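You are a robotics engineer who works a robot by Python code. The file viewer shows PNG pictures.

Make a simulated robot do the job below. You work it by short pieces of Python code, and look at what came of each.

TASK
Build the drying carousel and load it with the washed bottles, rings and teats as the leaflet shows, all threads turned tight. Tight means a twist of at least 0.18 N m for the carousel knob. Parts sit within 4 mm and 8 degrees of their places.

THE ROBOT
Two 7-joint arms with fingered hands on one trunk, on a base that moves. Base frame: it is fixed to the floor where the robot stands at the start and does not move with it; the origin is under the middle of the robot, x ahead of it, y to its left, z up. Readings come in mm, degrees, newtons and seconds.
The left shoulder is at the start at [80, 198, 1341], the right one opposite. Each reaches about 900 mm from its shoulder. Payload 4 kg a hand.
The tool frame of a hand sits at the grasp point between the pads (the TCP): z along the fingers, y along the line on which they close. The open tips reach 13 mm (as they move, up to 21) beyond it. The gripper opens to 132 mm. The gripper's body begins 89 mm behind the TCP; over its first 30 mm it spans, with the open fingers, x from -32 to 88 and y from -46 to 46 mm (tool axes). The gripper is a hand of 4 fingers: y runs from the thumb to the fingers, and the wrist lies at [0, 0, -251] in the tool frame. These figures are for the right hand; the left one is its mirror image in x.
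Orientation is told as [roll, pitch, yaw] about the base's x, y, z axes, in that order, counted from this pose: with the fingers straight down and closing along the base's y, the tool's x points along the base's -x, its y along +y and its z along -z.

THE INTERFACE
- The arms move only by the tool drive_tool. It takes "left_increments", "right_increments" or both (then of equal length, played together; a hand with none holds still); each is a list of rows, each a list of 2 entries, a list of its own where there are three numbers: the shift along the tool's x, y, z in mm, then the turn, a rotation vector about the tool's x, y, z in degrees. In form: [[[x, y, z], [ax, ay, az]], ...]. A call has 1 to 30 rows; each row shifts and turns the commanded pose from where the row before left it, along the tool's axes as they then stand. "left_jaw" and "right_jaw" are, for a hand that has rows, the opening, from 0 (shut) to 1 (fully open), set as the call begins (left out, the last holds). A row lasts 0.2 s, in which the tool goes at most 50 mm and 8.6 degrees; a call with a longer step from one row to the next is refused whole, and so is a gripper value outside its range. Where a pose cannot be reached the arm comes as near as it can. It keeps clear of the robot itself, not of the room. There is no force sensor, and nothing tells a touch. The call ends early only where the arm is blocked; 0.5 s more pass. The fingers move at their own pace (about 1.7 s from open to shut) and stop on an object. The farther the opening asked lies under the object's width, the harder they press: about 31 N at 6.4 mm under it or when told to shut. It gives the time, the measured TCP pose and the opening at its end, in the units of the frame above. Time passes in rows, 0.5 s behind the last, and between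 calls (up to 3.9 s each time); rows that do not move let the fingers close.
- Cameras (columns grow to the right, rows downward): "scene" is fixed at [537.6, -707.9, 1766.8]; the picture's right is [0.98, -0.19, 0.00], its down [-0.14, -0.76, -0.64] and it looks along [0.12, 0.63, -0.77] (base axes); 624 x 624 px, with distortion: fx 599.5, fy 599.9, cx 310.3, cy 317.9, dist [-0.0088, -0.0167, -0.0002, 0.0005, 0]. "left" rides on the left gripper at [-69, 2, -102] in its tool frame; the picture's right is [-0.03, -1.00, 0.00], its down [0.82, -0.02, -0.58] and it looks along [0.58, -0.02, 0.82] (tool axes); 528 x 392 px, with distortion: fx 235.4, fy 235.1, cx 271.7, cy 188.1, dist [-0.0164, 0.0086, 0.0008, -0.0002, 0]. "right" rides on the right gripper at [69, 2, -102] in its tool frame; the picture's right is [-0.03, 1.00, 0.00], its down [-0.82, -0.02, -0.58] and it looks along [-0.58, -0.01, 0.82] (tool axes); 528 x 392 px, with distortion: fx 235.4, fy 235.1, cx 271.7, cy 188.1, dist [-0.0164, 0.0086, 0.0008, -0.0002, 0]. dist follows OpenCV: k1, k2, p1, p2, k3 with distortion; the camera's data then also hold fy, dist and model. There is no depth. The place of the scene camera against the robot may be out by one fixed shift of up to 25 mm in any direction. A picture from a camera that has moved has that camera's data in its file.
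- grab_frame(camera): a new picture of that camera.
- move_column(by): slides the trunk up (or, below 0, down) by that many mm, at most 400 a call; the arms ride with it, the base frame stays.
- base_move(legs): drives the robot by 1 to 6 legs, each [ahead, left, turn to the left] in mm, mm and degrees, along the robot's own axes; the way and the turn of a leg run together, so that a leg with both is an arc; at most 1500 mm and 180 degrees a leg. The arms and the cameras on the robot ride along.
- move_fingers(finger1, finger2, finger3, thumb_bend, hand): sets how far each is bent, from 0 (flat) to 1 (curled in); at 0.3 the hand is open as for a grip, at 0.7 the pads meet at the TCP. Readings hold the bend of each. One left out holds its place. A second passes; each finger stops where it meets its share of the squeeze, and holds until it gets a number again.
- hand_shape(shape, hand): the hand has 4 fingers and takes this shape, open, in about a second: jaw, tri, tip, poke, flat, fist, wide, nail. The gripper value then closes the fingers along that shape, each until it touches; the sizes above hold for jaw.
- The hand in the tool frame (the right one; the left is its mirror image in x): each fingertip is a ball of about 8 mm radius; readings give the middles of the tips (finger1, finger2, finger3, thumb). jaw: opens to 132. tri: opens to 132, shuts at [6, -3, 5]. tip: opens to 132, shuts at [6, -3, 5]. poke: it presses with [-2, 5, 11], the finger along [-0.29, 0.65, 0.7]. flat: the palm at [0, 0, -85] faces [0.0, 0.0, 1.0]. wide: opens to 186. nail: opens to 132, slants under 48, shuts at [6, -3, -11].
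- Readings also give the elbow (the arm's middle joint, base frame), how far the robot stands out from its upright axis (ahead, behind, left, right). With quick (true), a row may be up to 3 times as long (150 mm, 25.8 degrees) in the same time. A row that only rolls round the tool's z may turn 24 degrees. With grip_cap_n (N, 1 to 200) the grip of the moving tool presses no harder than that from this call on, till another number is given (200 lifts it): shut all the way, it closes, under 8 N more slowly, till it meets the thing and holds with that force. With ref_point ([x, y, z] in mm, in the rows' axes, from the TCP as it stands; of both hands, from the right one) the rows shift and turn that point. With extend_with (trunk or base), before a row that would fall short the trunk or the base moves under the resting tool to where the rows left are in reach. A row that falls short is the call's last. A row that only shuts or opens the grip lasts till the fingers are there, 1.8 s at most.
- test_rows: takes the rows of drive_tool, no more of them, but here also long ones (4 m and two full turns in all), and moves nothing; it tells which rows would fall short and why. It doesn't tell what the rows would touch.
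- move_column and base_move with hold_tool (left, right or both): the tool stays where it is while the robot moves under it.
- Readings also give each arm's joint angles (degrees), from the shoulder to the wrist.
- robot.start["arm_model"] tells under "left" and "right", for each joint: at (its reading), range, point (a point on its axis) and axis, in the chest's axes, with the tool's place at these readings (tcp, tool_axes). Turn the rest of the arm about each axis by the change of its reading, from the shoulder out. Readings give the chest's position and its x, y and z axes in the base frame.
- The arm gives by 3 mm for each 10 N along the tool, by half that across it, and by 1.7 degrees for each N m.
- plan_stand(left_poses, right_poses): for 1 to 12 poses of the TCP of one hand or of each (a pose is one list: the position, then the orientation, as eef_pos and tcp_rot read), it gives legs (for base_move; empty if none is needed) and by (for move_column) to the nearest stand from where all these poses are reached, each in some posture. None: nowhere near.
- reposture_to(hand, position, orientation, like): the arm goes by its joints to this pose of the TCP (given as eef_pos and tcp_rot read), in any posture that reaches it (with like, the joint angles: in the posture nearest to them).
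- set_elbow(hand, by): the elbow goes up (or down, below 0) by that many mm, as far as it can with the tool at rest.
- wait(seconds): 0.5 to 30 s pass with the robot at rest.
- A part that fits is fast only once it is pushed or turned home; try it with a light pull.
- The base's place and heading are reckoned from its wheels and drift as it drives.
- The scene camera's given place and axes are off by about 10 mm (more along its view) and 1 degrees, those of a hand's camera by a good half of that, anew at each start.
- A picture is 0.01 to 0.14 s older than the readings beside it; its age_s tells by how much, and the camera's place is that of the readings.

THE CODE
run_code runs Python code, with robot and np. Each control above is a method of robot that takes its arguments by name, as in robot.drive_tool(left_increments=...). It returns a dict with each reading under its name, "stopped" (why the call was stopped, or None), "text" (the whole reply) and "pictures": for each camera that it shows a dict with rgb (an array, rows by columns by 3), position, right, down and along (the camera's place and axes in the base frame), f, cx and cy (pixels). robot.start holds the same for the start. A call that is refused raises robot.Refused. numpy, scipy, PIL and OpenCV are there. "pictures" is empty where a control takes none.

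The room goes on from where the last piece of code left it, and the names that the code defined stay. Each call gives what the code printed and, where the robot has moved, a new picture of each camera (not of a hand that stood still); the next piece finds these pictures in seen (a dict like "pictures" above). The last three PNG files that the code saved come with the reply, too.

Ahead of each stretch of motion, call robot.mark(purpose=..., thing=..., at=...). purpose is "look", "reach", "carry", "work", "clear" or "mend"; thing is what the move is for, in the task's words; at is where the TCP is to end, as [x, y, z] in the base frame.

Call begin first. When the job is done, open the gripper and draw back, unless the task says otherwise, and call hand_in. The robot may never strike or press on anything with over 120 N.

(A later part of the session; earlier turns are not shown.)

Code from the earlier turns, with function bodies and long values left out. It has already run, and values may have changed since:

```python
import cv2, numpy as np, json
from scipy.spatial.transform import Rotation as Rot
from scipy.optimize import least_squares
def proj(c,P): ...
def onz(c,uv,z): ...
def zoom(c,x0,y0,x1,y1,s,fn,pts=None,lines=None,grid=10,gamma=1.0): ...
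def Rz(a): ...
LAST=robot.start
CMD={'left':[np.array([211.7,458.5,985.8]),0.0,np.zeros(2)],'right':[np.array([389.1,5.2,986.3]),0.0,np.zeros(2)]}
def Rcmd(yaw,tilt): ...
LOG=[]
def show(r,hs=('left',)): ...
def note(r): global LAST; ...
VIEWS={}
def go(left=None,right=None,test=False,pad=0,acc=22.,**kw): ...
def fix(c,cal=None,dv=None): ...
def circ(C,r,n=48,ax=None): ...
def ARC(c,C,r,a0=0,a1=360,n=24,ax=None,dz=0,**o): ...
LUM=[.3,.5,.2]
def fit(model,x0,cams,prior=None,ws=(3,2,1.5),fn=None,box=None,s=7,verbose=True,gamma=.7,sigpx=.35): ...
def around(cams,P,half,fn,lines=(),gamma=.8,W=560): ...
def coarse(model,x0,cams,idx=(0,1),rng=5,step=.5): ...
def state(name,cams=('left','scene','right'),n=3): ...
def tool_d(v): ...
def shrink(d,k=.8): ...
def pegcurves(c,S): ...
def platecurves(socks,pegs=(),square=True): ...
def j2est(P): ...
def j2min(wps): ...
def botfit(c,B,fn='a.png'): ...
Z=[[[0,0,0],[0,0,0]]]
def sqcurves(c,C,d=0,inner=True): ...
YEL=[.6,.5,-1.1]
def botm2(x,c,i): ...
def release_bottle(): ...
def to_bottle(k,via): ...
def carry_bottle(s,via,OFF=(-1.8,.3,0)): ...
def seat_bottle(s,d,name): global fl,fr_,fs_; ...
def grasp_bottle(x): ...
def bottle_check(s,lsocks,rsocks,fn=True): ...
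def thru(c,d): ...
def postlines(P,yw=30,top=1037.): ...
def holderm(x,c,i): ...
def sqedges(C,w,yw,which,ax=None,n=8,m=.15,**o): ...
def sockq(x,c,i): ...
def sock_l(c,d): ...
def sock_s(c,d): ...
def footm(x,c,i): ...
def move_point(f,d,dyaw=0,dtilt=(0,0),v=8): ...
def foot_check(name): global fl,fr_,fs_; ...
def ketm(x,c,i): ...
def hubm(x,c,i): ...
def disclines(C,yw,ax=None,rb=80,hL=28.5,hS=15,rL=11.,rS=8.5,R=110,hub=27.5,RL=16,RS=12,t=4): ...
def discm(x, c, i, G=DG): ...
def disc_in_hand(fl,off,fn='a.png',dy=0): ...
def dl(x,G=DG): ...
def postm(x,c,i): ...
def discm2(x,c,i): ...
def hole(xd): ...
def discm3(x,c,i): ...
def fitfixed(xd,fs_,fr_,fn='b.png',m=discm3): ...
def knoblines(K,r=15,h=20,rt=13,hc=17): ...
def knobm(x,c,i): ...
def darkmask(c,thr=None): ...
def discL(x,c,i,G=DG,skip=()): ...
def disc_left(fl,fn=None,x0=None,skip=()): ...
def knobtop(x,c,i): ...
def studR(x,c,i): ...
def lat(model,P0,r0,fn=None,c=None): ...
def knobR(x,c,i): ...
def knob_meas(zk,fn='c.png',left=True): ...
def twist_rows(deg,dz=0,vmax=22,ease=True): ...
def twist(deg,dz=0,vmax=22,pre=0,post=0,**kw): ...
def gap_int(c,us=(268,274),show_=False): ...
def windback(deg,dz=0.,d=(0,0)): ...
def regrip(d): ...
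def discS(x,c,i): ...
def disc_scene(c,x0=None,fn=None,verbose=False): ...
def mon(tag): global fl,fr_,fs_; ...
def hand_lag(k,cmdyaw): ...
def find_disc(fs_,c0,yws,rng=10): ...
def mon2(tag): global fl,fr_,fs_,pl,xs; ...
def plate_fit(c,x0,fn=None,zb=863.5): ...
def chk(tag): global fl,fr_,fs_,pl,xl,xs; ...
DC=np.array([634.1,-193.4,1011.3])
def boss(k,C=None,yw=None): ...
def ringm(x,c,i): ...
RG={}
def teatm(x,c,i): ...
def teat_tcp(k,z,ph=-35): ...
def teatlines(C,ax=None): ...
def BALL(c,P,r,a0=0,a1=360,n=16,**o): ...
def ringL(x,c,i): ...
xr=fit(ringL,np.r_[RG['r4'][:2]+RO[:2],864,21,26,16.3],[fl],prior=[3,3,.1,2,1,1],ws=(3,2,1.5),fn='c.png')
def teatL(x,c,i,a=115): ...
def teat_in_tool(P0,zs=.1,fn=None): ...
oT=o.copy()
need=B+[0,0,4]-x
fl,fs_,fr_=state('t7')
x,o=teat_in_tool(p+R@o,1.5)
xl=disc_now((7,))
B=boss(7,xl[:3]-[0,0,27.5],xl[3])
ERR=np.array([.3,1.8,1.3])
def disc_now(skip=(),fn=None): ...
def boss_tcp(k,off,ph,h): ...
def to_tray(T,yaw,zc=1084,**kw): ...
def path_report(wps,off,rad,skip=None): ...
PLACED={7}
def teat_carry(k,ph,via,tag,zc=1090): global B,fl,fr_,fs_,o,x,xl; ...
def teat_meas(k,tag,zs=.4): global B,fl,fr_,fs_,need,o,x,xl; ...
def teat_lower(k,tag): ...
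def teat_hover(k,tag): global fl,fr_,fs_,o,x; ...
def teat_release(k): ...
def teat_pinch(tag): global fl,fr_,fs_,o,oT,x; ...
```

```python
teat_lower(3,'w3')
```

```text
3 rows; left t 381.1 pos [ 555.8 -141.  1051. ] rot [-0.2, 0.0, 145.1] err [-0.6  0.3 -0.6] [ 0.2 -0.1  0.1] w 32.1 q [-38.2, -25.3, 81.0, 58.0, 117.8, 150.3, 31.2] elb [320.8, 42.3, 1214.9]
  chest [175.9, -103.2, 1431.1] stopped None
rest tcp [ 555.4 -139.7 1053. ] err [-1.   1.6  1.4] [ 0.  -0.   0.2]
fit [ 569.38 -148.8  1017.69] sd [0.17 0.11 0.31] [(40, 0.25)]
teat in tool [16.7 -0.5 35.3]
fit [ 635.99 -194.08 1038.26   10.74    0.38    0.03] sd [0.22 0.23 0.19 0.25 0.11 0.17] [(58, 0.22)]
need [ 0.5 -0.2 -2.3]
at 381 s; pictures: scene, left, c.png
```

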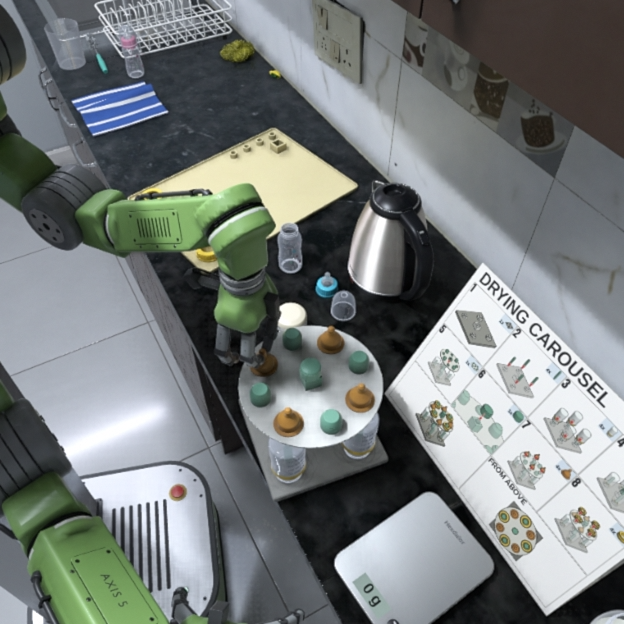

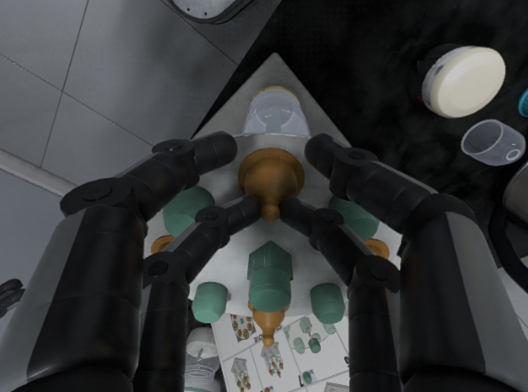

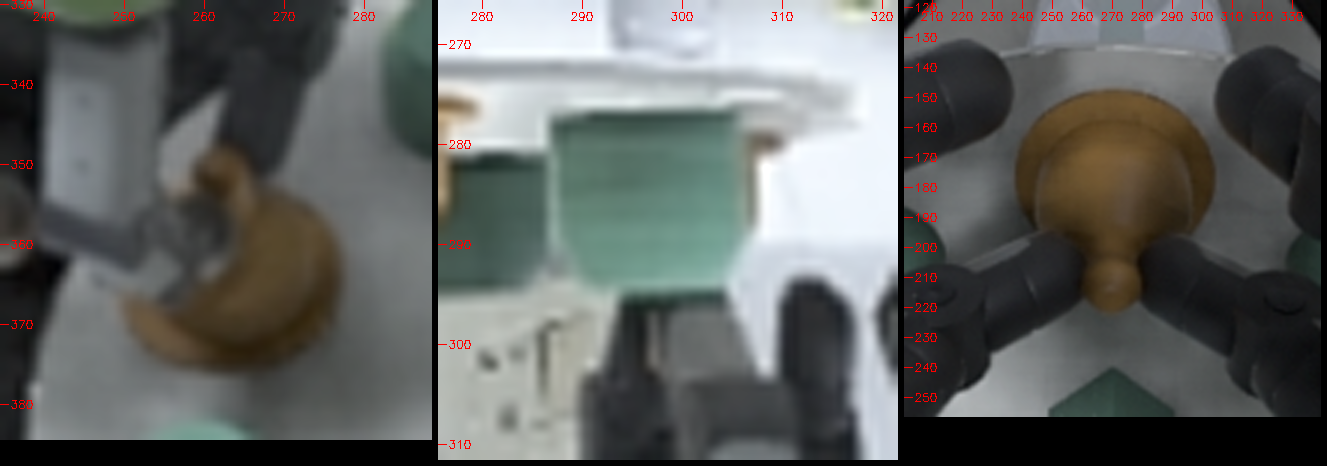

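```python
teat_release(3)
c=fix(VIEWS['t1_l']); e1=np.array([np.cos(np.radians(30)),np.sin(np.radians(30)),0]); e2=np.array([np.cos(np.radians(-60)),np.sin(np.radians(-60)),0])
r4=np.r_[xr[:2],864]
for uv in((102,120),(105,60),(130,162),(205,190)):
    P=onz(c,uv,871); print(uv,'across %.1f along %.1f'%((P-r4)@e1,(P-r4)@e2))
def ringL(x,c,i):
    C=np.array(x[:3]); return [ARC(c,C,x[4],0,360,40,dz=x[3],chan=YEL,sign=-1,mag=6,minin=70,minout=55),ARC(c,C,x[5],0,360,30,dz=x[3],chan=LUM,sign=1,mag=10,minout=70),ARC(c,C,x[4]+.3,-60,60,16,dz=0,chan=YEL,sign=-1,mag=4,minout=55)]
for k,vs in dict(r4=('t1_l','t2_l'),r3=('u0_l','u1a_l','t1_l'),r2=('v0_l','v1a_l','u0_l'),r1=('w0_l','w1a_l','v0_l')).items():
    xr_=fit(ringL,np.r_[RG[k][:2]+[.7,2.5],864,21.5,25.8,16.4],[fix(VIEWS[v]) for v in vs],prior=[3,3,.1,2,1,1],ws=(3,2,1.5),fn='c.png'); RG[k+'L']=xr_
c=fix(VIEWS['w0_l']); r1=np.r_[RG['r1L'][:2],864]
for uv in((103,120),(108,50),(170,37),(230,66)):
    P=onz(c,uv,871); print(uv,'across %.1f along %.1f'%((P-r1)@e1,(P-r1)@e2))
```

```text
2 rows; left t 381.7 pos [ 556.1 -140.4 1050.3] rot [-0.2, 0.2, 145.1] err [-0.3  0.9  2.3] [ 0.  -0.3  0.1] w 32.1 q [-38.1, -25.1, 80.1, 58.6, 118.2, 149.7, 31.6] elb [323.4, 41.1, 1212.8]
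  chest [174.4, -104.0, 1431.0] stopped None
[[-17.9, 29.9, 4.5], [19.0, 28.9, 5.0], [17.9, -29.8, 5.0], [-17.4, -31.0, 5.3]]
(102, 120) across -43.3 along 25.8
(105, 60) across -44.5 along -13.5
(130, 162) across -21.9 along 51.0
(205, 190) across 36.4 along 51.0
fit [503.32 276.51 864.    22.39  25.6   16.42] sd [0.07 0.21 0.1  0.38 0.11 0.08] [(65, 0.19), (5, 0.96)]
fit [465.18 341.72 863.99  21.91  25.85  16.79] sd [0.08 0.15 0.1  0.25 0.1  0.08] [(62, 0.41), (49, 0.42), 0]
fit [427.26 406.18 864.    18.68  26.61  17.1 ] sd [0.05 0.11 0.1  0.21 0.05 0.06] [(12, 0.62), (33, 0.2), (19, 0.17)]
fit [389.16 475.12 863.96  21.8   25.99  16.53] sd [0.05 0.09 0.1  0.25 0.06 0.05] [(58, 0.34), (16, 0.86), (34, 0.22)]
(103, 120) across -43.1 along 20.7
(108, 50) across -44.1 along -23.9
(170, 37) across -14.3 along -45.8
(230, 66) across 20.4 along -47.2
at 383 s; pictures: scene, left, c.png
```

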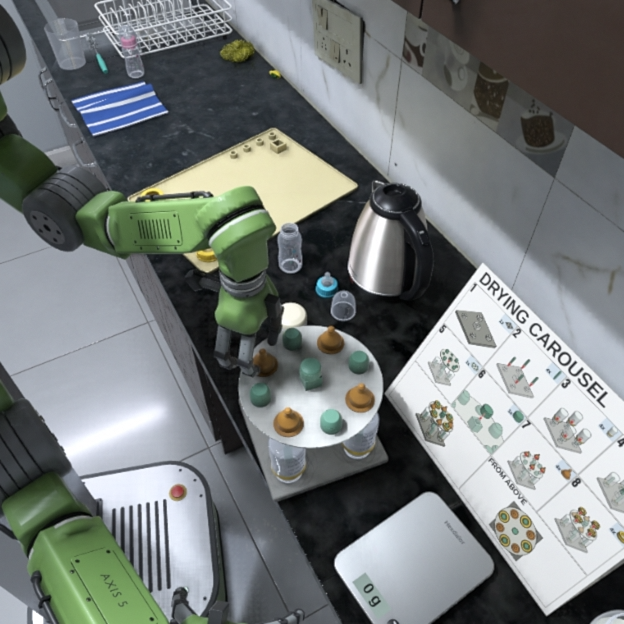

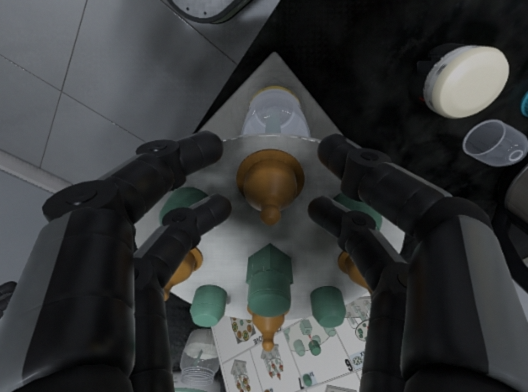

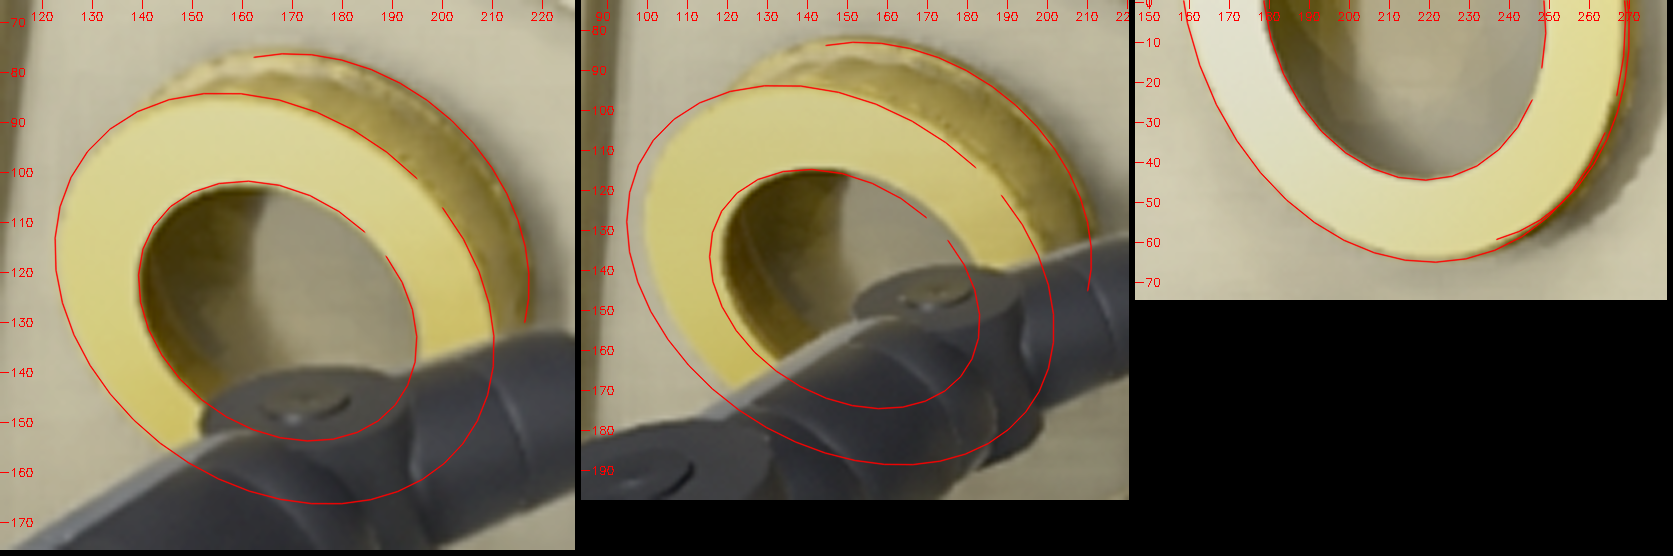

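```python
RP={'r4':(503.3,276.3),'r3':(465.2,341.7),'r2':(427.3,408.4),'r1':(389.2,475.1)}
def ringL(x,c,i):
    C=np.array(x[:3]); ax=None if len(x)<5 else Rot.from_rotvec([x[3],x[4],0],degrees=True).as_matrix()
    return [ARC(c,C,25.7,60,300,36,ax=ax,dz=22,chan=YEL,sign=-1,mag=6),ARC(c,C,16.4,0,360,40,ax=ax,dz=22,chan=LUM,sign=1,mag=10,minout=55),ARC(c,C,26,-50,50,16,ax=ax,dz=0,chan=YEL,sign=-1,mag=4,minout=50)]
def ring_in_tool(P0,zs=.5,fn=None,tilt=False):
    p,R=fl['tcp']; x=coarse(ringL,P0,[fl],rng=3,step=1.5)
    x=fit(ringL,np.r_[x,0,0] if tilt else x,[fl],prior=[3,3,zs]+[3,3]*tilt,ws=(3,2,1.5),fn=fn); o=R.T@(x[:3]-p); print('ring in tool',o); return x[:3],o
def ring_hover(k,tag):
    global fl,fs_,fr_,x,o
    T=np.r_[RP[k],917]-ERR; robot.mark(purpose='reach',thing='ring',at=[RP[k][0],RP[k][1],884.])
    to_tray(T,-240,left_jaw=0.395,grip_cap_n=12)
    fl,fs_,fr_=state(tag); x,o=ring_in_tool(np.r_[RP[k],864],1,'a.png'); print(LAST['left_fingertips'])
def to_tray(T,yaw,zc=1084,**kw):
    c=CMD['left'][0]; y0=CMD['left'][1]; mid=lambda f:y0+(yaw-y0)*f
    wps=[dict(p=[c[0],c[1],zc],v=22,r=12),dict(p=[max(c[0]*.5+315,612),-45,zc],yaw=mid(.25),v=44,r=50),dict(p=[612,110,1008],yaw=mid(.5),v=42,r=60)]
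    if T[1]>330: wps.append(dict(p=[540,290,965],yaw=mid(.75),v=46,r=60))
    wps+=[dict(p=T+[5,-5,24],yaw=yaw,v=44,r=18),dict(p=T,v=25)]
    jm=j2min(wps); print(jm); assert jm[0]>-33
    jaw=kw.pop('left_jaw',None)
    return go(left=wps,left_jaw=jaw,**kw) if jaw is not None else go(left=wps,**kw)
ring_hover('r4','r0')
around([fs_,fr_],DC+[0,0,20],125,'c.png',W=800)
```

```text
(np.float64(-30.2), array([541., 218., 962.]))
time: 385.9
left_eef_pos: [577.5, 165.4, 986.2]
left_tcp_rot: [0.3, 0.2, 128.4]
left_grip_width: 51.8
left_shape: jaw
left_bend: [0.54, 0.54, 0.54, 0.54]
left_fingertips: [[-18.0, 33.9, 4.6], [17.6, 34.2, 5.4], [18.4, -33.3, 5.4], [-18.5, -34.1, 4.6]]
left_joint angles: [12.5, -40.2, 79.7, 65.5, 131.5, 133.0, -23.1]
left_elbow: [277.9, 99.3, 1192.4]
right_eef_pos: [482.1, -498.6, 983.5]
right_tcp_rot: [-0.2, -30.1, 69.3]
right_grip_width: 131.7
right_shape: jaw
right_bend: [0.3, 0.3, 0.3, 0.3]
right_fingertips: [[18.0, 73.8, 5.2], [-18.2, 74.0, 3.6], [-17.5, -74.7, 5.4], [18.0, -74.3, 5.1]]
right_joint angles: [60.2, -33.8, 82.5, 47.8, 142.1, 151.6, -95.7]
right_elbow: [282.5, -347.0, 1208.1]
left joints allow a turn about the tool's z of: [0.0, -220.0]
trunk travel left (down, up): [-838.0, 2.0]
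robot x, y, heading: [177.2, -104.4, 0.2]
stands out: [475.0, 275.0, 347.0, 574.0]
chest position: [176.6, -103.1, 1427.6]
chest axes: [[1.0, 0.0016, -0.0017], [-0.0016, 1.0, 0.0009], [0.0017, -0.0009, 1.0]]
stopped in row 12 (left hand): the arm was blocked (arm near the robot's body); the commanded pose is now the measured one
15 rows; left t 385.9 pos [577.5 165.4 986.2] rot [0.3, 0.2, 128.4] err [  74.5 -109.1   70.5] [-0.3  0.1  8.4] w 51.8 q [12.5, -40.2, 79.7, 65.5, 131.5, 133.0, -23.1] elb [277.9, 99.3, 1192.4]
  chest [176.6, -103.1, 1427.6] stopped stopped in row 12 (left hand): the arm was blocked (arm near the robot's body); the commanded pose is now the measured one
Traceback (most recent call last):
  File "code188", line 21, in <module>
    ring_hover('r4','r0')
    ~~~~~~~~~~^^^^^^^^^^^
  File "code188", line 11, in ring_hover
    to_tray(T,-240,left_jaw=0.395,grip_cap_n=12)
    ~~~~~~~^^^^^^^^^^^^^^^^^^^^^^^^^^^^^^^^^^^^^
  File "code188", line 20, in to_tray
    return go(left=wps,left_jaw=jaw,**kw) if jaw is not None else go(left=wps,**kw)
           ~~^^^^^^^^^^^^^^^^^^^^^^^^^^^^
  File "code16", line 20, in go
    raise RuntimeError('stopped')
RuntimeError: stopped
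at 386 s; pictures: scene, left
```

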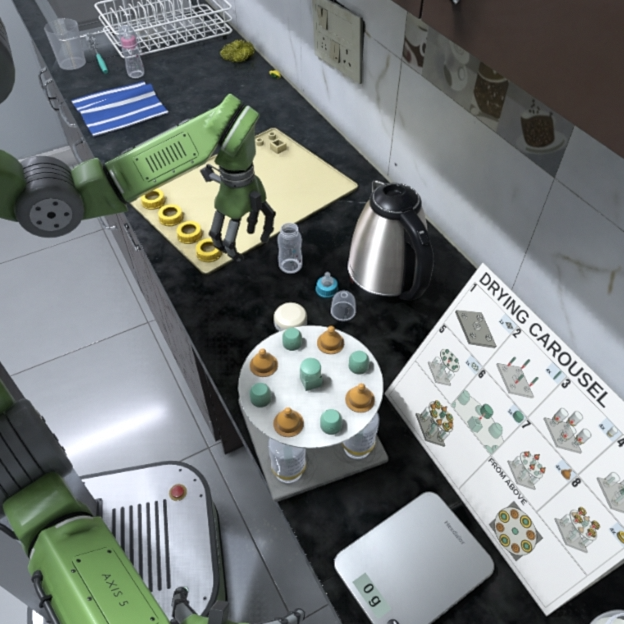

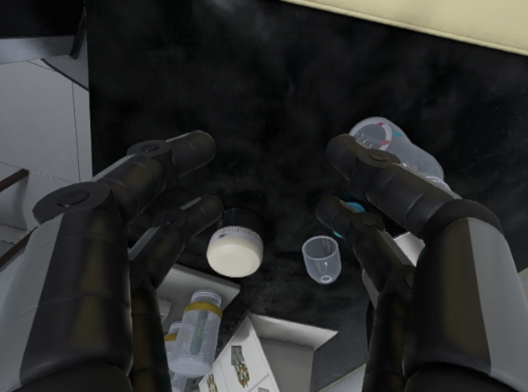

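```python
AM=robot.start['arm_model']['left']
J=AM['joints'] if 'joints' in AM else [AM[k] for k in AM if k not in('tcp','tool_axes')]
print(type(AM),list(AM)[:12]); print(J[0] if not isinstance(J[0],list) else J[0][:2])
for r in LOG[-75:]:
    q=r['left_joint angles']
    if q[1]<-14: print(r['time'],r['left_eef_pos'],q,r['left_elbow'],r['chest position'][2])
print(CMD['left'])
```

```text
<class 'dict'> ['at', 'range', 'point', 'axis', 'slides', 'tcp', 'tool_axes']
[63.24, -50.52]
321.8 [553.8, 319.2, 931.6] [36.7, -18.8, 52.8, 71.9, 130.2, 134.0, -31.7] [309.2, 137.0, 1134.7] 1413.4
322.8 [550.9, 319.3, 903.3] [37.0, -18.4, 48.9, 70.7, 135.3, 126.2, -27.0] [306.1, 134.9, 1132.5] 1416.2
323.3 [549.9, 318.6, 899.7] [37.0, -18.3, 48.5, 70.7, 135.7, 125.7, -26.6] [306.1, 134.9, 1132.5] 1416.1
324.6 [549.8, 318.6, 899.7] [37.0, -18.3, 48.5, 70.7, 135.6, 125.7, -26.6] [306.1, 134.9, 1132.5] 1416.2
338.7 [514.3, 380.3, 929.7] [47.7, -23.2, 68.5, 50.7, 140.4, 118.0, -32.5] [307.6, 153.3, 1185.7] 1431.4
339.7 [513.7, 379.1, 900.1] [47.7, -21.4, 63.5, 50.2, 143.3, 112.7, -29.7] [305.2, 150.5, 1178.4] 1431.5
340.9 [513.4, 378.9, 900.2] [47.7, -21.6, 63.5, 50.3, 143.3, 112.7, -29.7] [304.5, 153.0, 1176.0] 1431.4
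354.7 [467.1, 454.5, 931.9] [59.4, -17.2, 75.3, 33.5, 143.6, 111.9, -40.8] [311.4, 194.9, 1209.2] 1430.0
355.8 [468.3, 453.8, 897.7] [59.1, -15.2, 69.4, 33.4, 146.3, 106.4, -37.7] [311.8, 194.4, 1198.4] 1428.9
357.3 [468.8, 452.9, 903.3] [59.1, -15.7, 70.3, 33.7, 145.9, 107.3, -38.2] [310.7, 189.0, 1200.6] 1428.9
358.6 [468.6, 452.8, 903.7] [59.1, -15.8, 70.4, 33.8, 145.8, 107.4, -38.2] [310.7, 189.0, 1200.6] 1428.9
380.2 [552.8, -139.3, 1068.2] [-38.1, -26.1, 84.6, 57.0, 113.8, 154.9, 27.2] [322.9, 40.4, 1222.1] 1429.3
381.1 [555.8, -141.0, 1051.0] [-38.2, -25.3, 81.0, 58.0, 117.8, 150.3, 31.2] [320.8, 42.3, 1214.9] 1431.1
381.7 [556.1, -140.4, 1050.3] [-38.1, -25.1, 80.1, 58.6, 118.2, 149.7, 31.6] [323.4, 41.1, 1212.8] 1431.0
383.1 [556.6, -141.3, 1048.6] [-38.1, -25.0, 79.9, 58.5, 118.3, 149.6, 31.7] [320.7, 42.0, 1213.9] 1431.6
385.9 [577.5, 165.4, 986.2] [12.5, -40.2, 79.7, 65.5, 131.5, 133.0, -23.1] [277.9, 99.3, 1192.4] 1427.6
[array([577.5, 165.4, 986.2]), np.float64(-231.6005236005035), array([-0.3,  0.1])]
at 386 s; pictures: none, as the robot has not moved
```

```python
for k in AM: print(k,AM[k])
```

```text
at [63.24, -50.52, 89.76, 78.81, 105.82, 163.86, 132.58]
range [[-107.0, 107.0], [-66.0, 124.0], [-26.0, 95.0], [2.0, 147.0], [-164.0, 164.0], [-164.0, 164.0], [-172.0, 172.0]]
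point [[78.6, 196.4, 100.4], [78.7, 196.5, 0.4], [20.5, 80.8, -106.6], [81.0, 200.7, -213.7], [127.4, 292.7, -199.5], [209.7, 456.2, -101.7], [209.8, 456.2, -171.7]]
axis [[-0.001, -0.0008, 1.0], [0.8929, -0.4503, 0.0005], [0.8929, -0.4503, 0.0005], [0.8929, -0.4503, 0.0005], [-0.397, -0.7876, -0.4712], [-0.5865, -0.638, 0.499], [-0.001, -0.0009, 1.0]]
slides [False, False, False, False, False, False, False]
tcp [210.0, 456.4, -353.0]
tool_axes [[-1.0, 0.0, -0.001], [0.0, 1.0, 0.0009], [0.001, 0.0009, -1.0]]
at 386 s; pictures: none, as the robot has not moved
```

```python
def fk(q):
    P=[np.array(p,float) for p in AM['point']]+[np.array(AM['tcp'],float)]; A=[np.array(a,float) for a in AM['axis']]; Rt=np.array(AM['tool_axes'],float).T
    for i in range(7):
        Ri=Rot.from_rotvec(A[i]/np.linalg.norm(A[i])*np.radians(q[i]-AM['at'][i])).as_matrix()
        for j in range(i+1,8): P[j]=P[i]+Ri@(P[j]-P[i])
        for j in range(i+1,7): A[j]=Ri@A[j]
        Rt=Ri@Rt
    return P,Rt
ch=np.array(LAST['chest position']); q=LAST['left_joint angles']; P,Rt=fk(q); print(P[-1]+ch,P[3]+ch,LAST['left_elbow'])
def manifold(T,yaw,q0):
    out=[]; q0=np.array(q0,float)
    for j4 in range(40,125,8):
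        def res(v):
            qq=np.r_[v[:3],j4,v[3:]]; P,Rt=fk(qq); return np.r_[P[-1]+ch-T,Rot.from_matrix(Rt@Rcmd(yaw,[0,0]).T).as_rotvec(degrees=True)*3]
        s=least_squares(res,np.r_[q0[:3],q0[4:]]); qq=np.r_[s.x[:3],j4,s.x[3:]]; P,_=fk(qq)
        print(qq.round(),'elbow z',round(P[3][2]+ch[2]),'res',round(np.abs(s.fun).max(),1))
manifold(np.array([577.5,165.4,986.2]),-231.6,q); print()
manifold(np.array([503.3,276.3,917]),-240,q)
```

```text
[578.  163.  986.2] [ 281.2   99.2 1193. ] [277.9, 99.3, 1192.4]
[ 13. -52. 106.  40. 142. 115. -12.] elbow z 1255 res 0.0
[ 13. -49.  98.  48. 139. 120. -15.] elbow z 1236 res 0.0
[ 13. -46.  90.  56. 136. 126. -18.] elbow z 1216 res 0.0
[ 13. -41.  82.  64. 132. 132. -22.] elbow z 1197 res 0.0
[ 13. -36.  72.  72. 127. 138. -27.] elbow z 1178 res 0.0
[ 13. -31.  62.  80. 122. 145. -32.] elbow z 1159 res 0.0
[ 13. -25.  51.  88. 115. 154. -39.] elbow z 1142 res 0.0
[ 13. -18.  40.  96. 106. 164. -48.] elbow z 1126 res 0.0
[ 13. -12.  29. 104.  90. 180. -64.] elbow z 1113 res 1.5
[ 13.  -8.  18. 112.  90. 180. -64.] elbow z 1103 res 6.4
[ 13.  -2.   5. 120.  90. 180. -64.] elbow z 1095 res 9.8

[ 36. -54.  98.  40. 148. 102. -38.] elbow z 1234 res 0.0
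[ 36. -51.  91.  48. 146. 106. -40.] elbow z 1216 res 0.0
[ 36. -48.  83.  56. 144. 111. -43.] elbow z 1198 res 0.0
[ 36. -43.  74.  64. 141. 116. -45.] elbow z 1180 res 0.0
[ 36. -39.  65.  72. 138. 121. -48.] elbow z 1162 res 0.0
[ 36. -33.  55.  80. 135. 126. -51.] elbow z 1144 res 0.0
[ 36. -28.  44.  88. 132. 131. -54.] elbow z 1128 res 0.0
[ 36. -22.  32.  96. 129. 136. -58.] elbow z 1114 res 0.0
[ 36. -15.  20. 104. 126. 141. -61.] elbow z 1102 res 0.0
[ 36.  -8.   7. 112. 123. 144. -63.] elbow z 1093 res 0.0
[ 36.  -0.  -8. 120. 122. 146. -65.] elbow z 1089 res 0.0
at 386 s; pictures: none, as the robot has not moved
```

```python
robot.mark(purpose='reach',thing='ring',at=[503.3,276.3,884.])
r=note(robot.set_elbow(hand='left',by=-55)); show(r)
T=np.r_[RP['r4'],917]-[0,.5,0]
go(left=[dict(p=[530,252,945],yaw=-238,tilt=[0,0],v=32,r=25),dict(p=T,yaw=-240,v=22)])
fl,fs_,fr_=state('r0'); x,o=ring_in_tool(np.r_[RP['r4'],864],1,'a.png'); print(LAST['left_fingertips'])
around([fs_,fr_],DC+[0,0,20],125,'c.png',W=800)
```

```text
left t 386.8 pos [577.9 164.7 986.3] rot [0.2, 0.4, 128.4] err [ 0.4 -0.7  0.1] [-0.1 -0.2  0. ] w 51.8 q [12.4, -36.7, 75.0, 72.2, 124.1, 143.2, -30.3] elb [283.1, 101.9, 1163.9]
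  chest [175.6, -102.8, 1408.6] stopped None
7 rows; left t 389.2 pos [503.3 275.4 919.6] rot [-0.3, 0.3, 120.0] err [ 0.  -0.4  2.6] [-0.1 -0.4  0. ] w 51.8 q [35.9, -40.2, 67.0, 73.8, 136.6, 124.8, -49.7] elb [251.6, 95.0, 1151.9]
  chest [175.5, -102.3, 1412.4] stopped None
rest tcp [503.2 274.9 918.8] err [-0.1 -0.9  1.8] [-0.1 -0.4 -0. ]
fit [501.8 276.2 863.5] sd [0.07 0.1  0.2 ] [(88, 0.21)]
ring in tool [-2.1  0.8 55.3]
[[-18.0, 33.9, 4.6], [17.6, 34.2, 5.4], [18.4, -33.3, 5.4], [-18.5, -34.1, 4.6]]
at 389 s; pictures: scene, left, a.png, c.png
```

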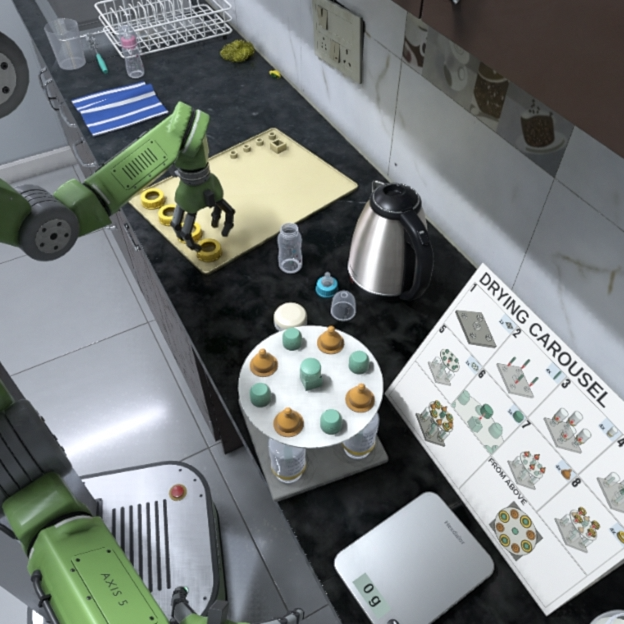

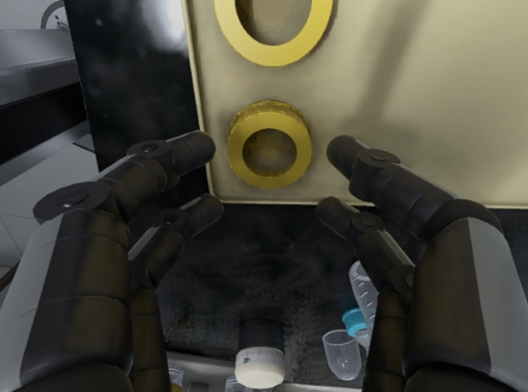

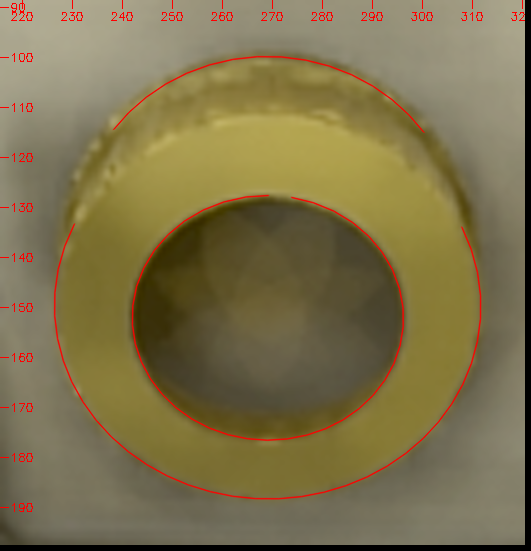

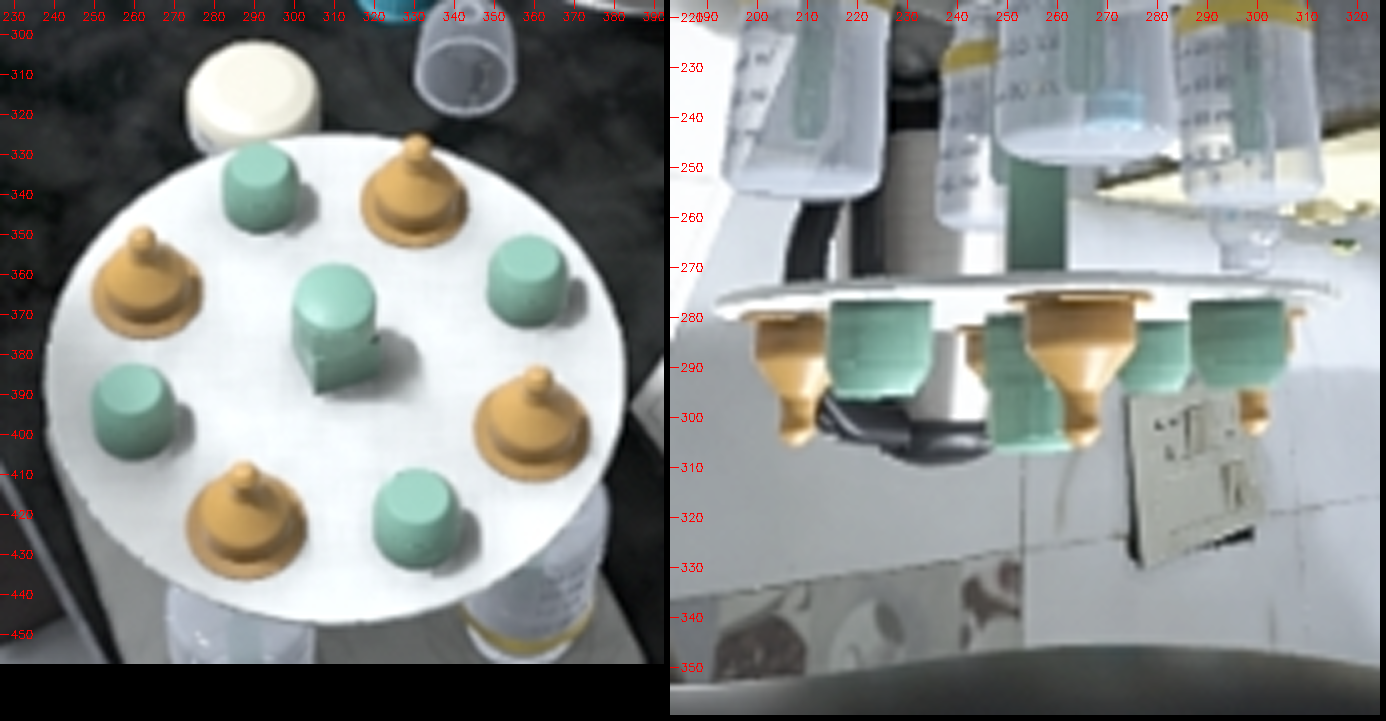

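```python
def ring_grip(tag):
    global fl,fs_,fr_,x,o,oR
    go(left=[dict(d=shrink(tool_d([o[0],o[1],0]),.5)+[0,0,-12],v=14,r=6),dict(d=[0,0,-(o[2]-20.3-12)],v=12)])
    fl,fs_,fr_=state(tag+'a'); x,o=ring_in_tool(x,2)
    if abs(o[0])>3 or abs(o[1])>3 or not 17<o[2]<22.5:
        go(left=[dict(d=shrink(tool_d([o[0],o[1],0]),.6)+[0,0,-(o[2]-20)*.7],v=5)]); fl,fs_,fr_=state(tag+'b'); x,o=ring_in_tool(x,2)
    r=note(robot.drive_tool(left_increments=Z+Z,left_jaw=0.2,grip_cap_n=12)); print(r['left_grip_width'],r['left_fingertips'])
    fl,fs_,fr_=state(tag+'c'); x,o=ring_in_tool(x,2,'a.png'); oR=o.copy()
ring_grip('r1')
```

```text
4 rows; left t 390.4 pos [502.9 277.1 885. ] rot [-0.2, 0.2, 120.0] err [1.  0.2 3. ] [-0.1 -0.3  0. ] w 51.8 q [36.2, -37.6, 62.1, 70.7, 141.2, 116.7, -45.3] elb [251.1, 96.3, 1142.8]
  chest [175.6, -102.8, 1414.7] stopped None
rest tcp [502.7 276.2 885.5] err [ 0.8 -0.7  3.5] [-0.2 -0.2 -0. ]
fit [502.01 275.53 863.61] sd [0.07 0.1  0.14] [(82, 0.2)]
ring in tool [ 0.1  1.  21.9]
37.6 [[-17.8, 26.2, 5.0], [18.2, 25.3, 5.3], [18.2, -25.2, 5.1], [-19.3, -25.1, 5.2]]
rest tcp [502.4 276.  885.1] err [ 0.5 -0.9  3.1] [-0.2 -0.2  0. ]
fit [501.87 276.8  864.52] sd [0.07 0.09 0.14] [(77, 0.21)]
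ring in tool [-1.   0.1 20.6]
at 391 s; pictures: scene, left, a.png
```

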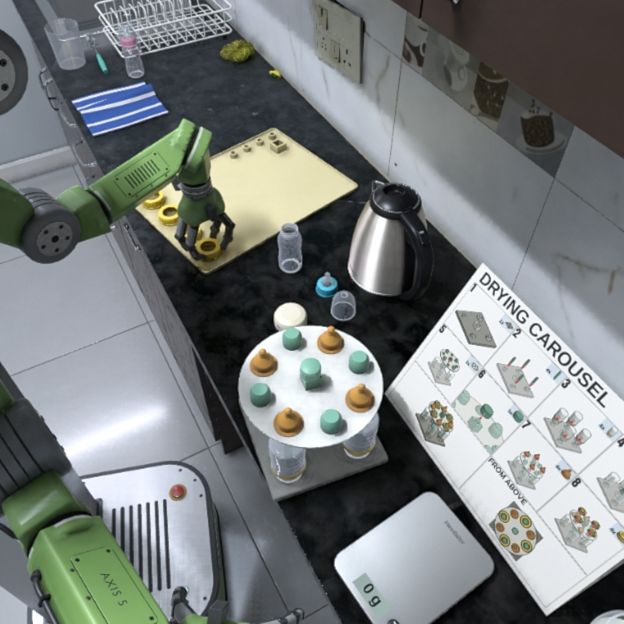

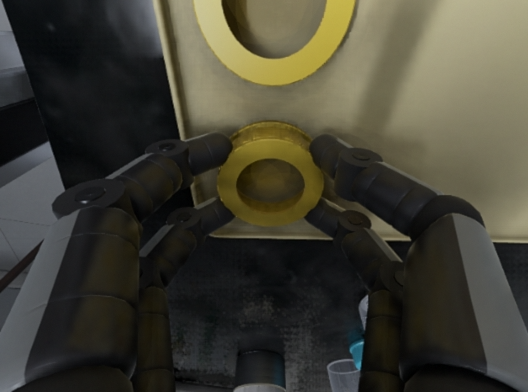

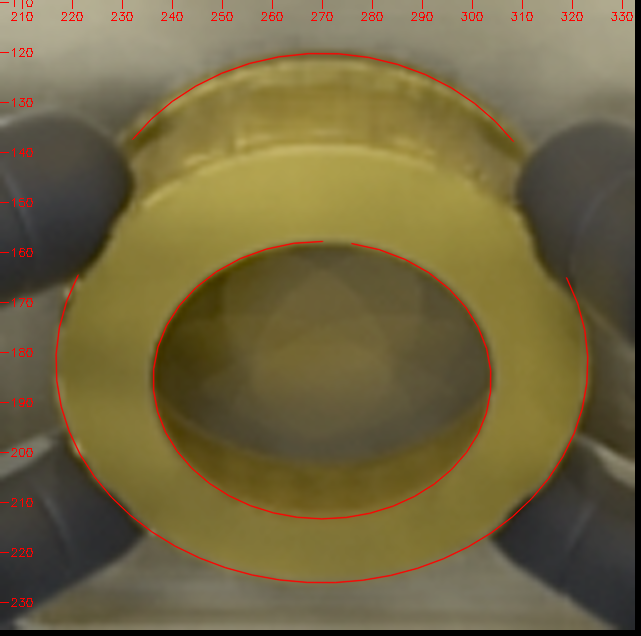

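```python
def ring_meas(k,tag,zs=.5,fn=None):
    global fl,fs_,fr_,x,o,B,xl,need
    fl,fs_,fr_=state(tag); p,R=fl['tcp']; x,o=ring_in_tool(p+R@o,zs)
    xl=disc_now(tuple(PLACED|{k}),fn); B=boss(k,xl[:3]-[0,0,27.5],xl[3]); need=B+[0,0,4]-x; print('need by disc',need)
    zoom(fl,200,105,340,240,6,'b.png',gamma=.75,lines=[proj(fl,l) for l in (circ(B+[0,0,28.5],11),circ(x+[0,0,22],16.4))])
def ring_carry(k,ph,via,tag,zc=1092):
    global o
    T=boss_tcp(k,oR,ph,36); yaw=ph-180; y0=CMD['left'][1]; mid=lambda f:y0+(yaw-y0)*f; c=CMD['left'][0]
    robot.mark(purpose='carry',thing='ring',at=[float(v) for v in T+ERR-[0,0,32]])
    wps=[dict(d=[4,0,36],v=18,r=14),dict(p=[590,262,982],yaw=mid(.2),v=40,r=40),dict(p=[636,105,1042],yaw=mid(.5),v=40,r=50)]
    wps+=[dict(p=[v[0],v[1],zc],yaw=mid(v[2]),v=42,r=35) for v in via]+[dict(p=[T[0],T[1]+3,zc-1],yaw=yaw,v=40,r=16),dict(p=T,v=15)]
    jm=j2min(wps); print(jm); assert jm[0]>-31; assert path_report(wps,oR,26,k)>=6
    go(left=wps); o=oR.copy(); ring_meas(k,tag,.5,'a.png')
ring_carry(6,10,[(650,-45,.85)],'r2')
```

```text
(np.float64(-26.2), array([508., 277., 915.]))
clearances {'knob': 10, 'bottle': 14, 'disc': 33, 'jar': 82, 'b0': 31, 'b1': 16, 'b2': 30, 'b3': 33, 'b4': 52, 'b5': 13, 'b7': 10}
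20 rows; left t 395.9 pos [ 648.7 -271.7 1070.5] rot [0.1, 0.3, -169.9] err [-1.2  2.6  3.9] [-0.  -0.3  0.1] w 37.3 q [-43.2, 22.9, 48.9, 36.7, 126.8, 138.7, 90.1] elb [427.7, -65.6, 1261.3]
  chest [177.1, -103.9, 1434.4] stopped None
rest tcp [ 649.4 -272.4 1071.3] err [-0.5  1.9  4.8] [ 0.  -0.3  0.1]
fit [ 648.42 -272.54 1050.86] sd [0.12 0.07 0.17] [(70, 0.36)]
ring in tool [-1.1 -0.1 20.4]
fit [ 636.61 -193.58 1039.89   10.89   -0.11    0.89] sd [0.08 0.11 0.13 0.12 0.13 0.11] [(50, 0.17)]
need by disc [  3.3   0.4 -34.5]
at 396 s; pictures: scene, left, a.png, b.png
```

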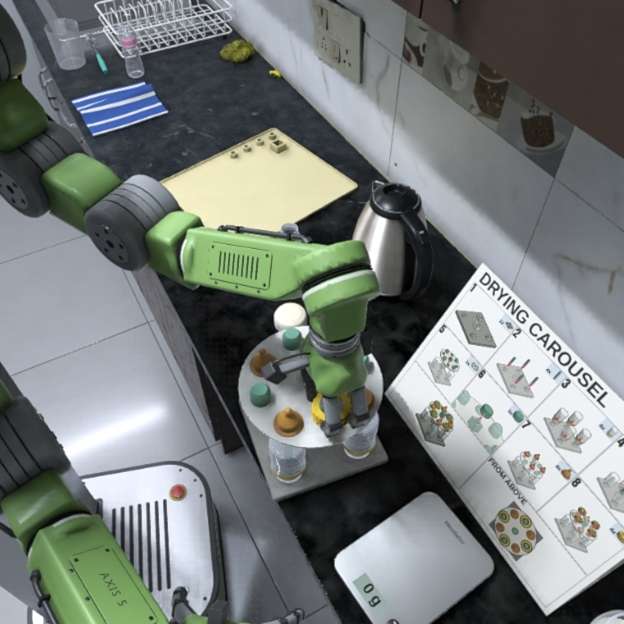

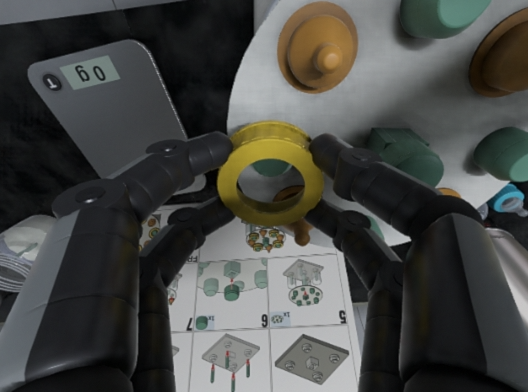

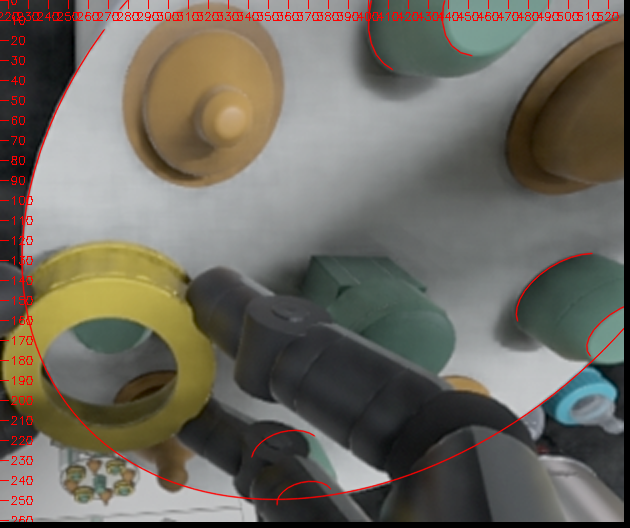

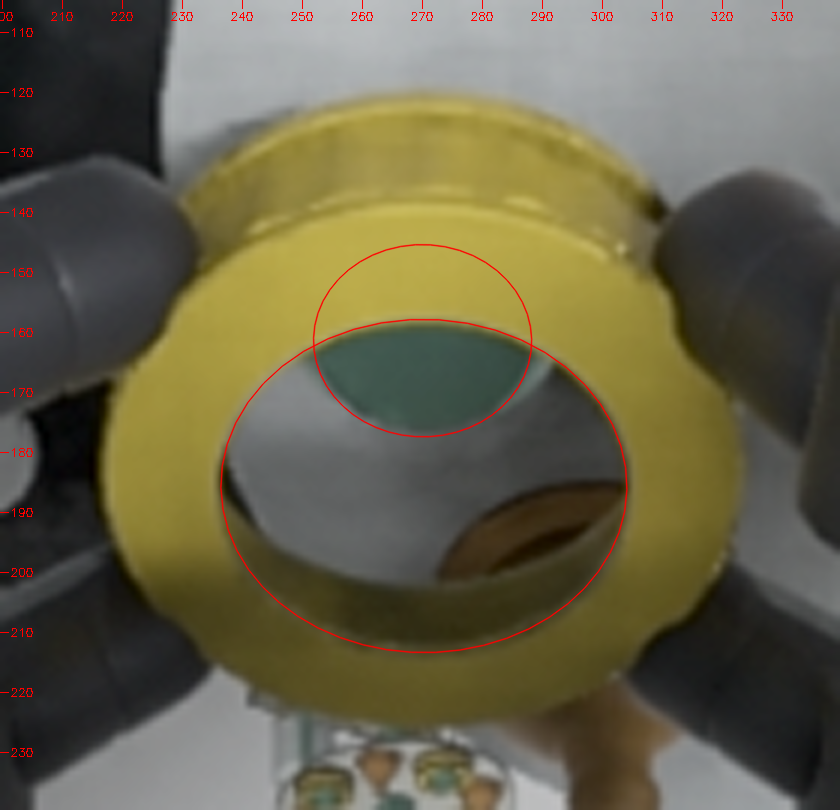

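```python
def ring_lower(k,tag,dz=None):
    go(left=[dict(d=shrink([need[0],need[1],0],.8)+[0,0,-8],v=12,r=5),dict(d=[0,0,need[2]+8+11],v=9)])
    ring_meas(k,tag,.4); around([fs_,fr_],boss(k)+[0,0,25],50,'c.png',W=560)
ring_lower(6,'r3')
```

```text
3 rows; left t 397.7 pos [ 652.9 -273.5 1047.5] rot [0.2, 0.3, -170.0] err [0.5 0.5 4.4] [-0.1 -0.3 -0. ] w 37.7 q [-43.0, 23.6, 44.3, 38.4, 129.8, 134.4, 92.9] elb [425.9, -63.6, 1249.2]
  chest [177.1, -105.6, 1432.9] stopped None
rest tcp [ 652.4 -273.1 1047. ] err [-0.1  0.8  3.9] [-0.1 -0.4  0.1]
fit [ 651.46 -273.35 1026.63] sd [0.1  0.06 0.15] [(75, 0.29)]
ring in tool [-1.1 -0.  20.4]
fit [ 636.34 -193.39 1037.02   10.15    0.07    0.34] sd [0.11 0.16 0.41 0.33 0.2  0.24] [(23, 0.16)]
need by disc [ -1.    1.2 -13.1]
at 398 s; pictures: scene, left, b.png, c.png
```

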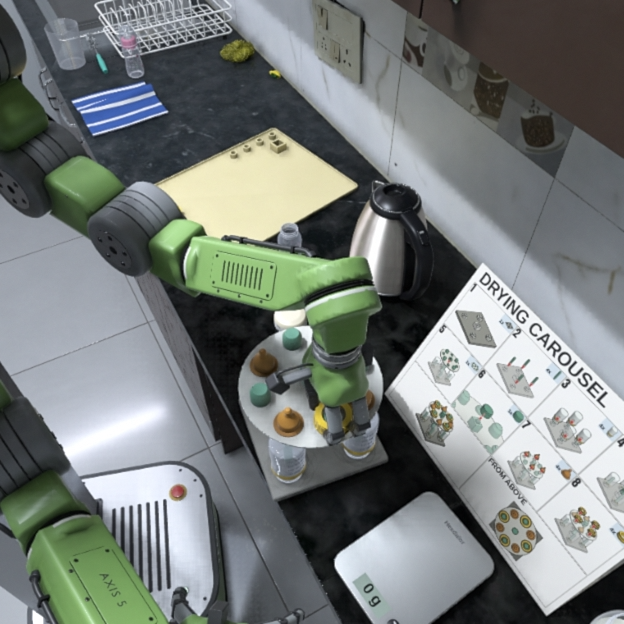

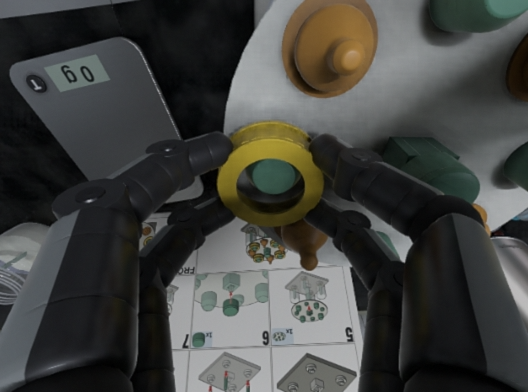

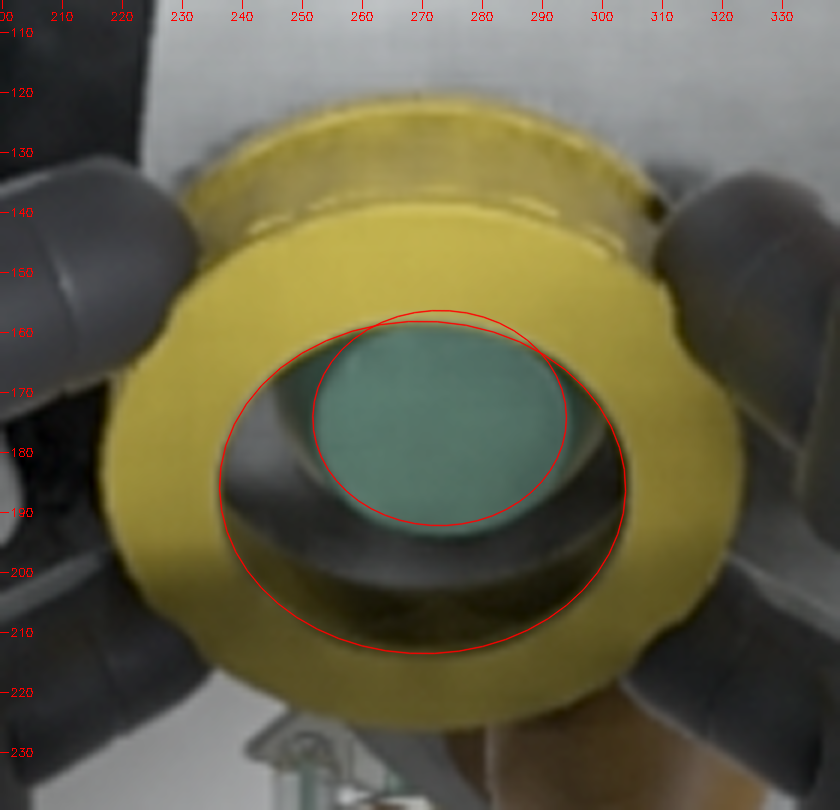

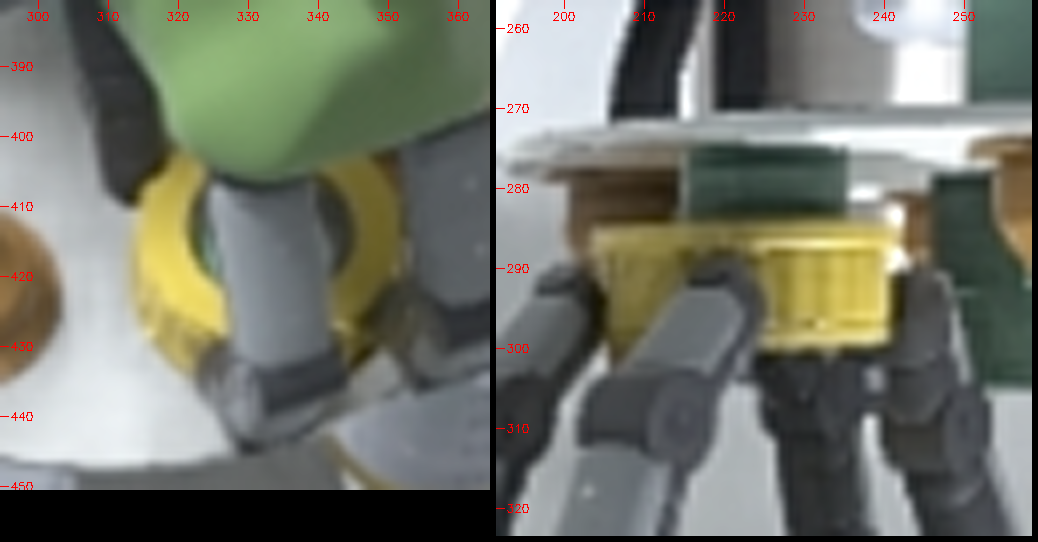

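```python
def bosstop(x,c,i): return [ARC(c,np.array(x[:3]),11,70,290,24,chan=LUM,sign=-1,mag=5)]
def boss_need(fn='a.png'):
    global need
    P=np.array([B[0],B[1],1039.5]); P=coarse(bosstop,P,[fl],rng=2,step=1); P=fit(bosstop,P,[fl],prior=[3,3,1],ws=(2,1.3),fn=fn)
    need=P-[0,0,24.5]-x; print('need by boss',need)
boss_need()
```

```text
fit [ 650.51 -271.82 1039.32] sd [0.37 0.1  0.49] [(23, 0.09)]
need by boss [ -1.    1.5 -11.8]
at 398 s; pictures: a.png
```

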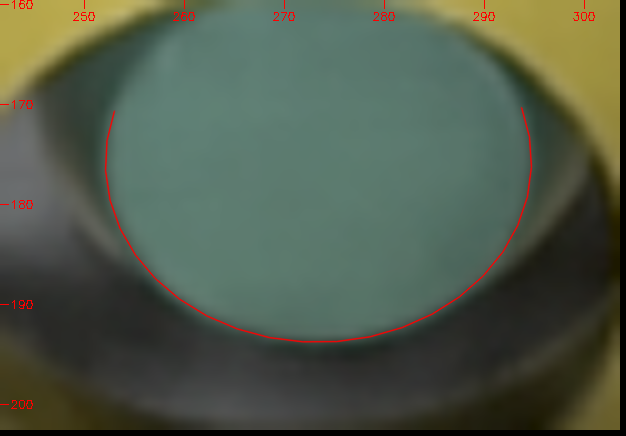

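```python
def ring_seat(k,tag):
    go(left=[dict(d=shrink([need[0],need[1],0],.7)+[0,0,-3],v=6,r=2),dict(d=[0,0,need[2]+3-.7],v=5)])
    ring_meas(k,tag,.6); boss_need(); around([fs_,fr_],boss(k)+[0,0,25],50,'c.png',W=560)
ring_seat(6,'r4')
```

```text
3 rows; left t 398.8 pos [ 652.2 -274.1 1035.9] rot [0.2, 0.3, -169.9] err [ 0.4 -1.1  5.3] [-0.1 -0.3  0.1] w 38.4 q [-43.0, 23.6, 42.3, 39.2, 131.3, 132.3, 94.4] elb [426.4, -62.0, 1244.2]
  chest [177.1, -105.6, 1432.9] stopped None
rest tcp [ 652.2 -273.5 1035.8] err [ 0.4 -0.5  5.3] [-0.1 -0.3 -0. ]
fit [ 651.25 -273.74 1015.86] sd [0.12 0.07 0.18] [(72, 0.32)]
ring in tool [-1.1 -0.  20. ]
fit [ 636.63 -193.88 1038.06    9.99    0.12    0.3 ] sd [0.16 0.23 0.57 0.76 0.25 0.29] [(19, 0.09)]
need by disc [-0.7  1.1 -1.3]
fit [ 651.16 -272.14 1040.22] sd [0.39 0.1  0.46] [(23, 0.09)]
need by boss [-0.1  1.6 -0.1]
at 399 s; pictures: scene, left, b.png, a.png, c.png
```

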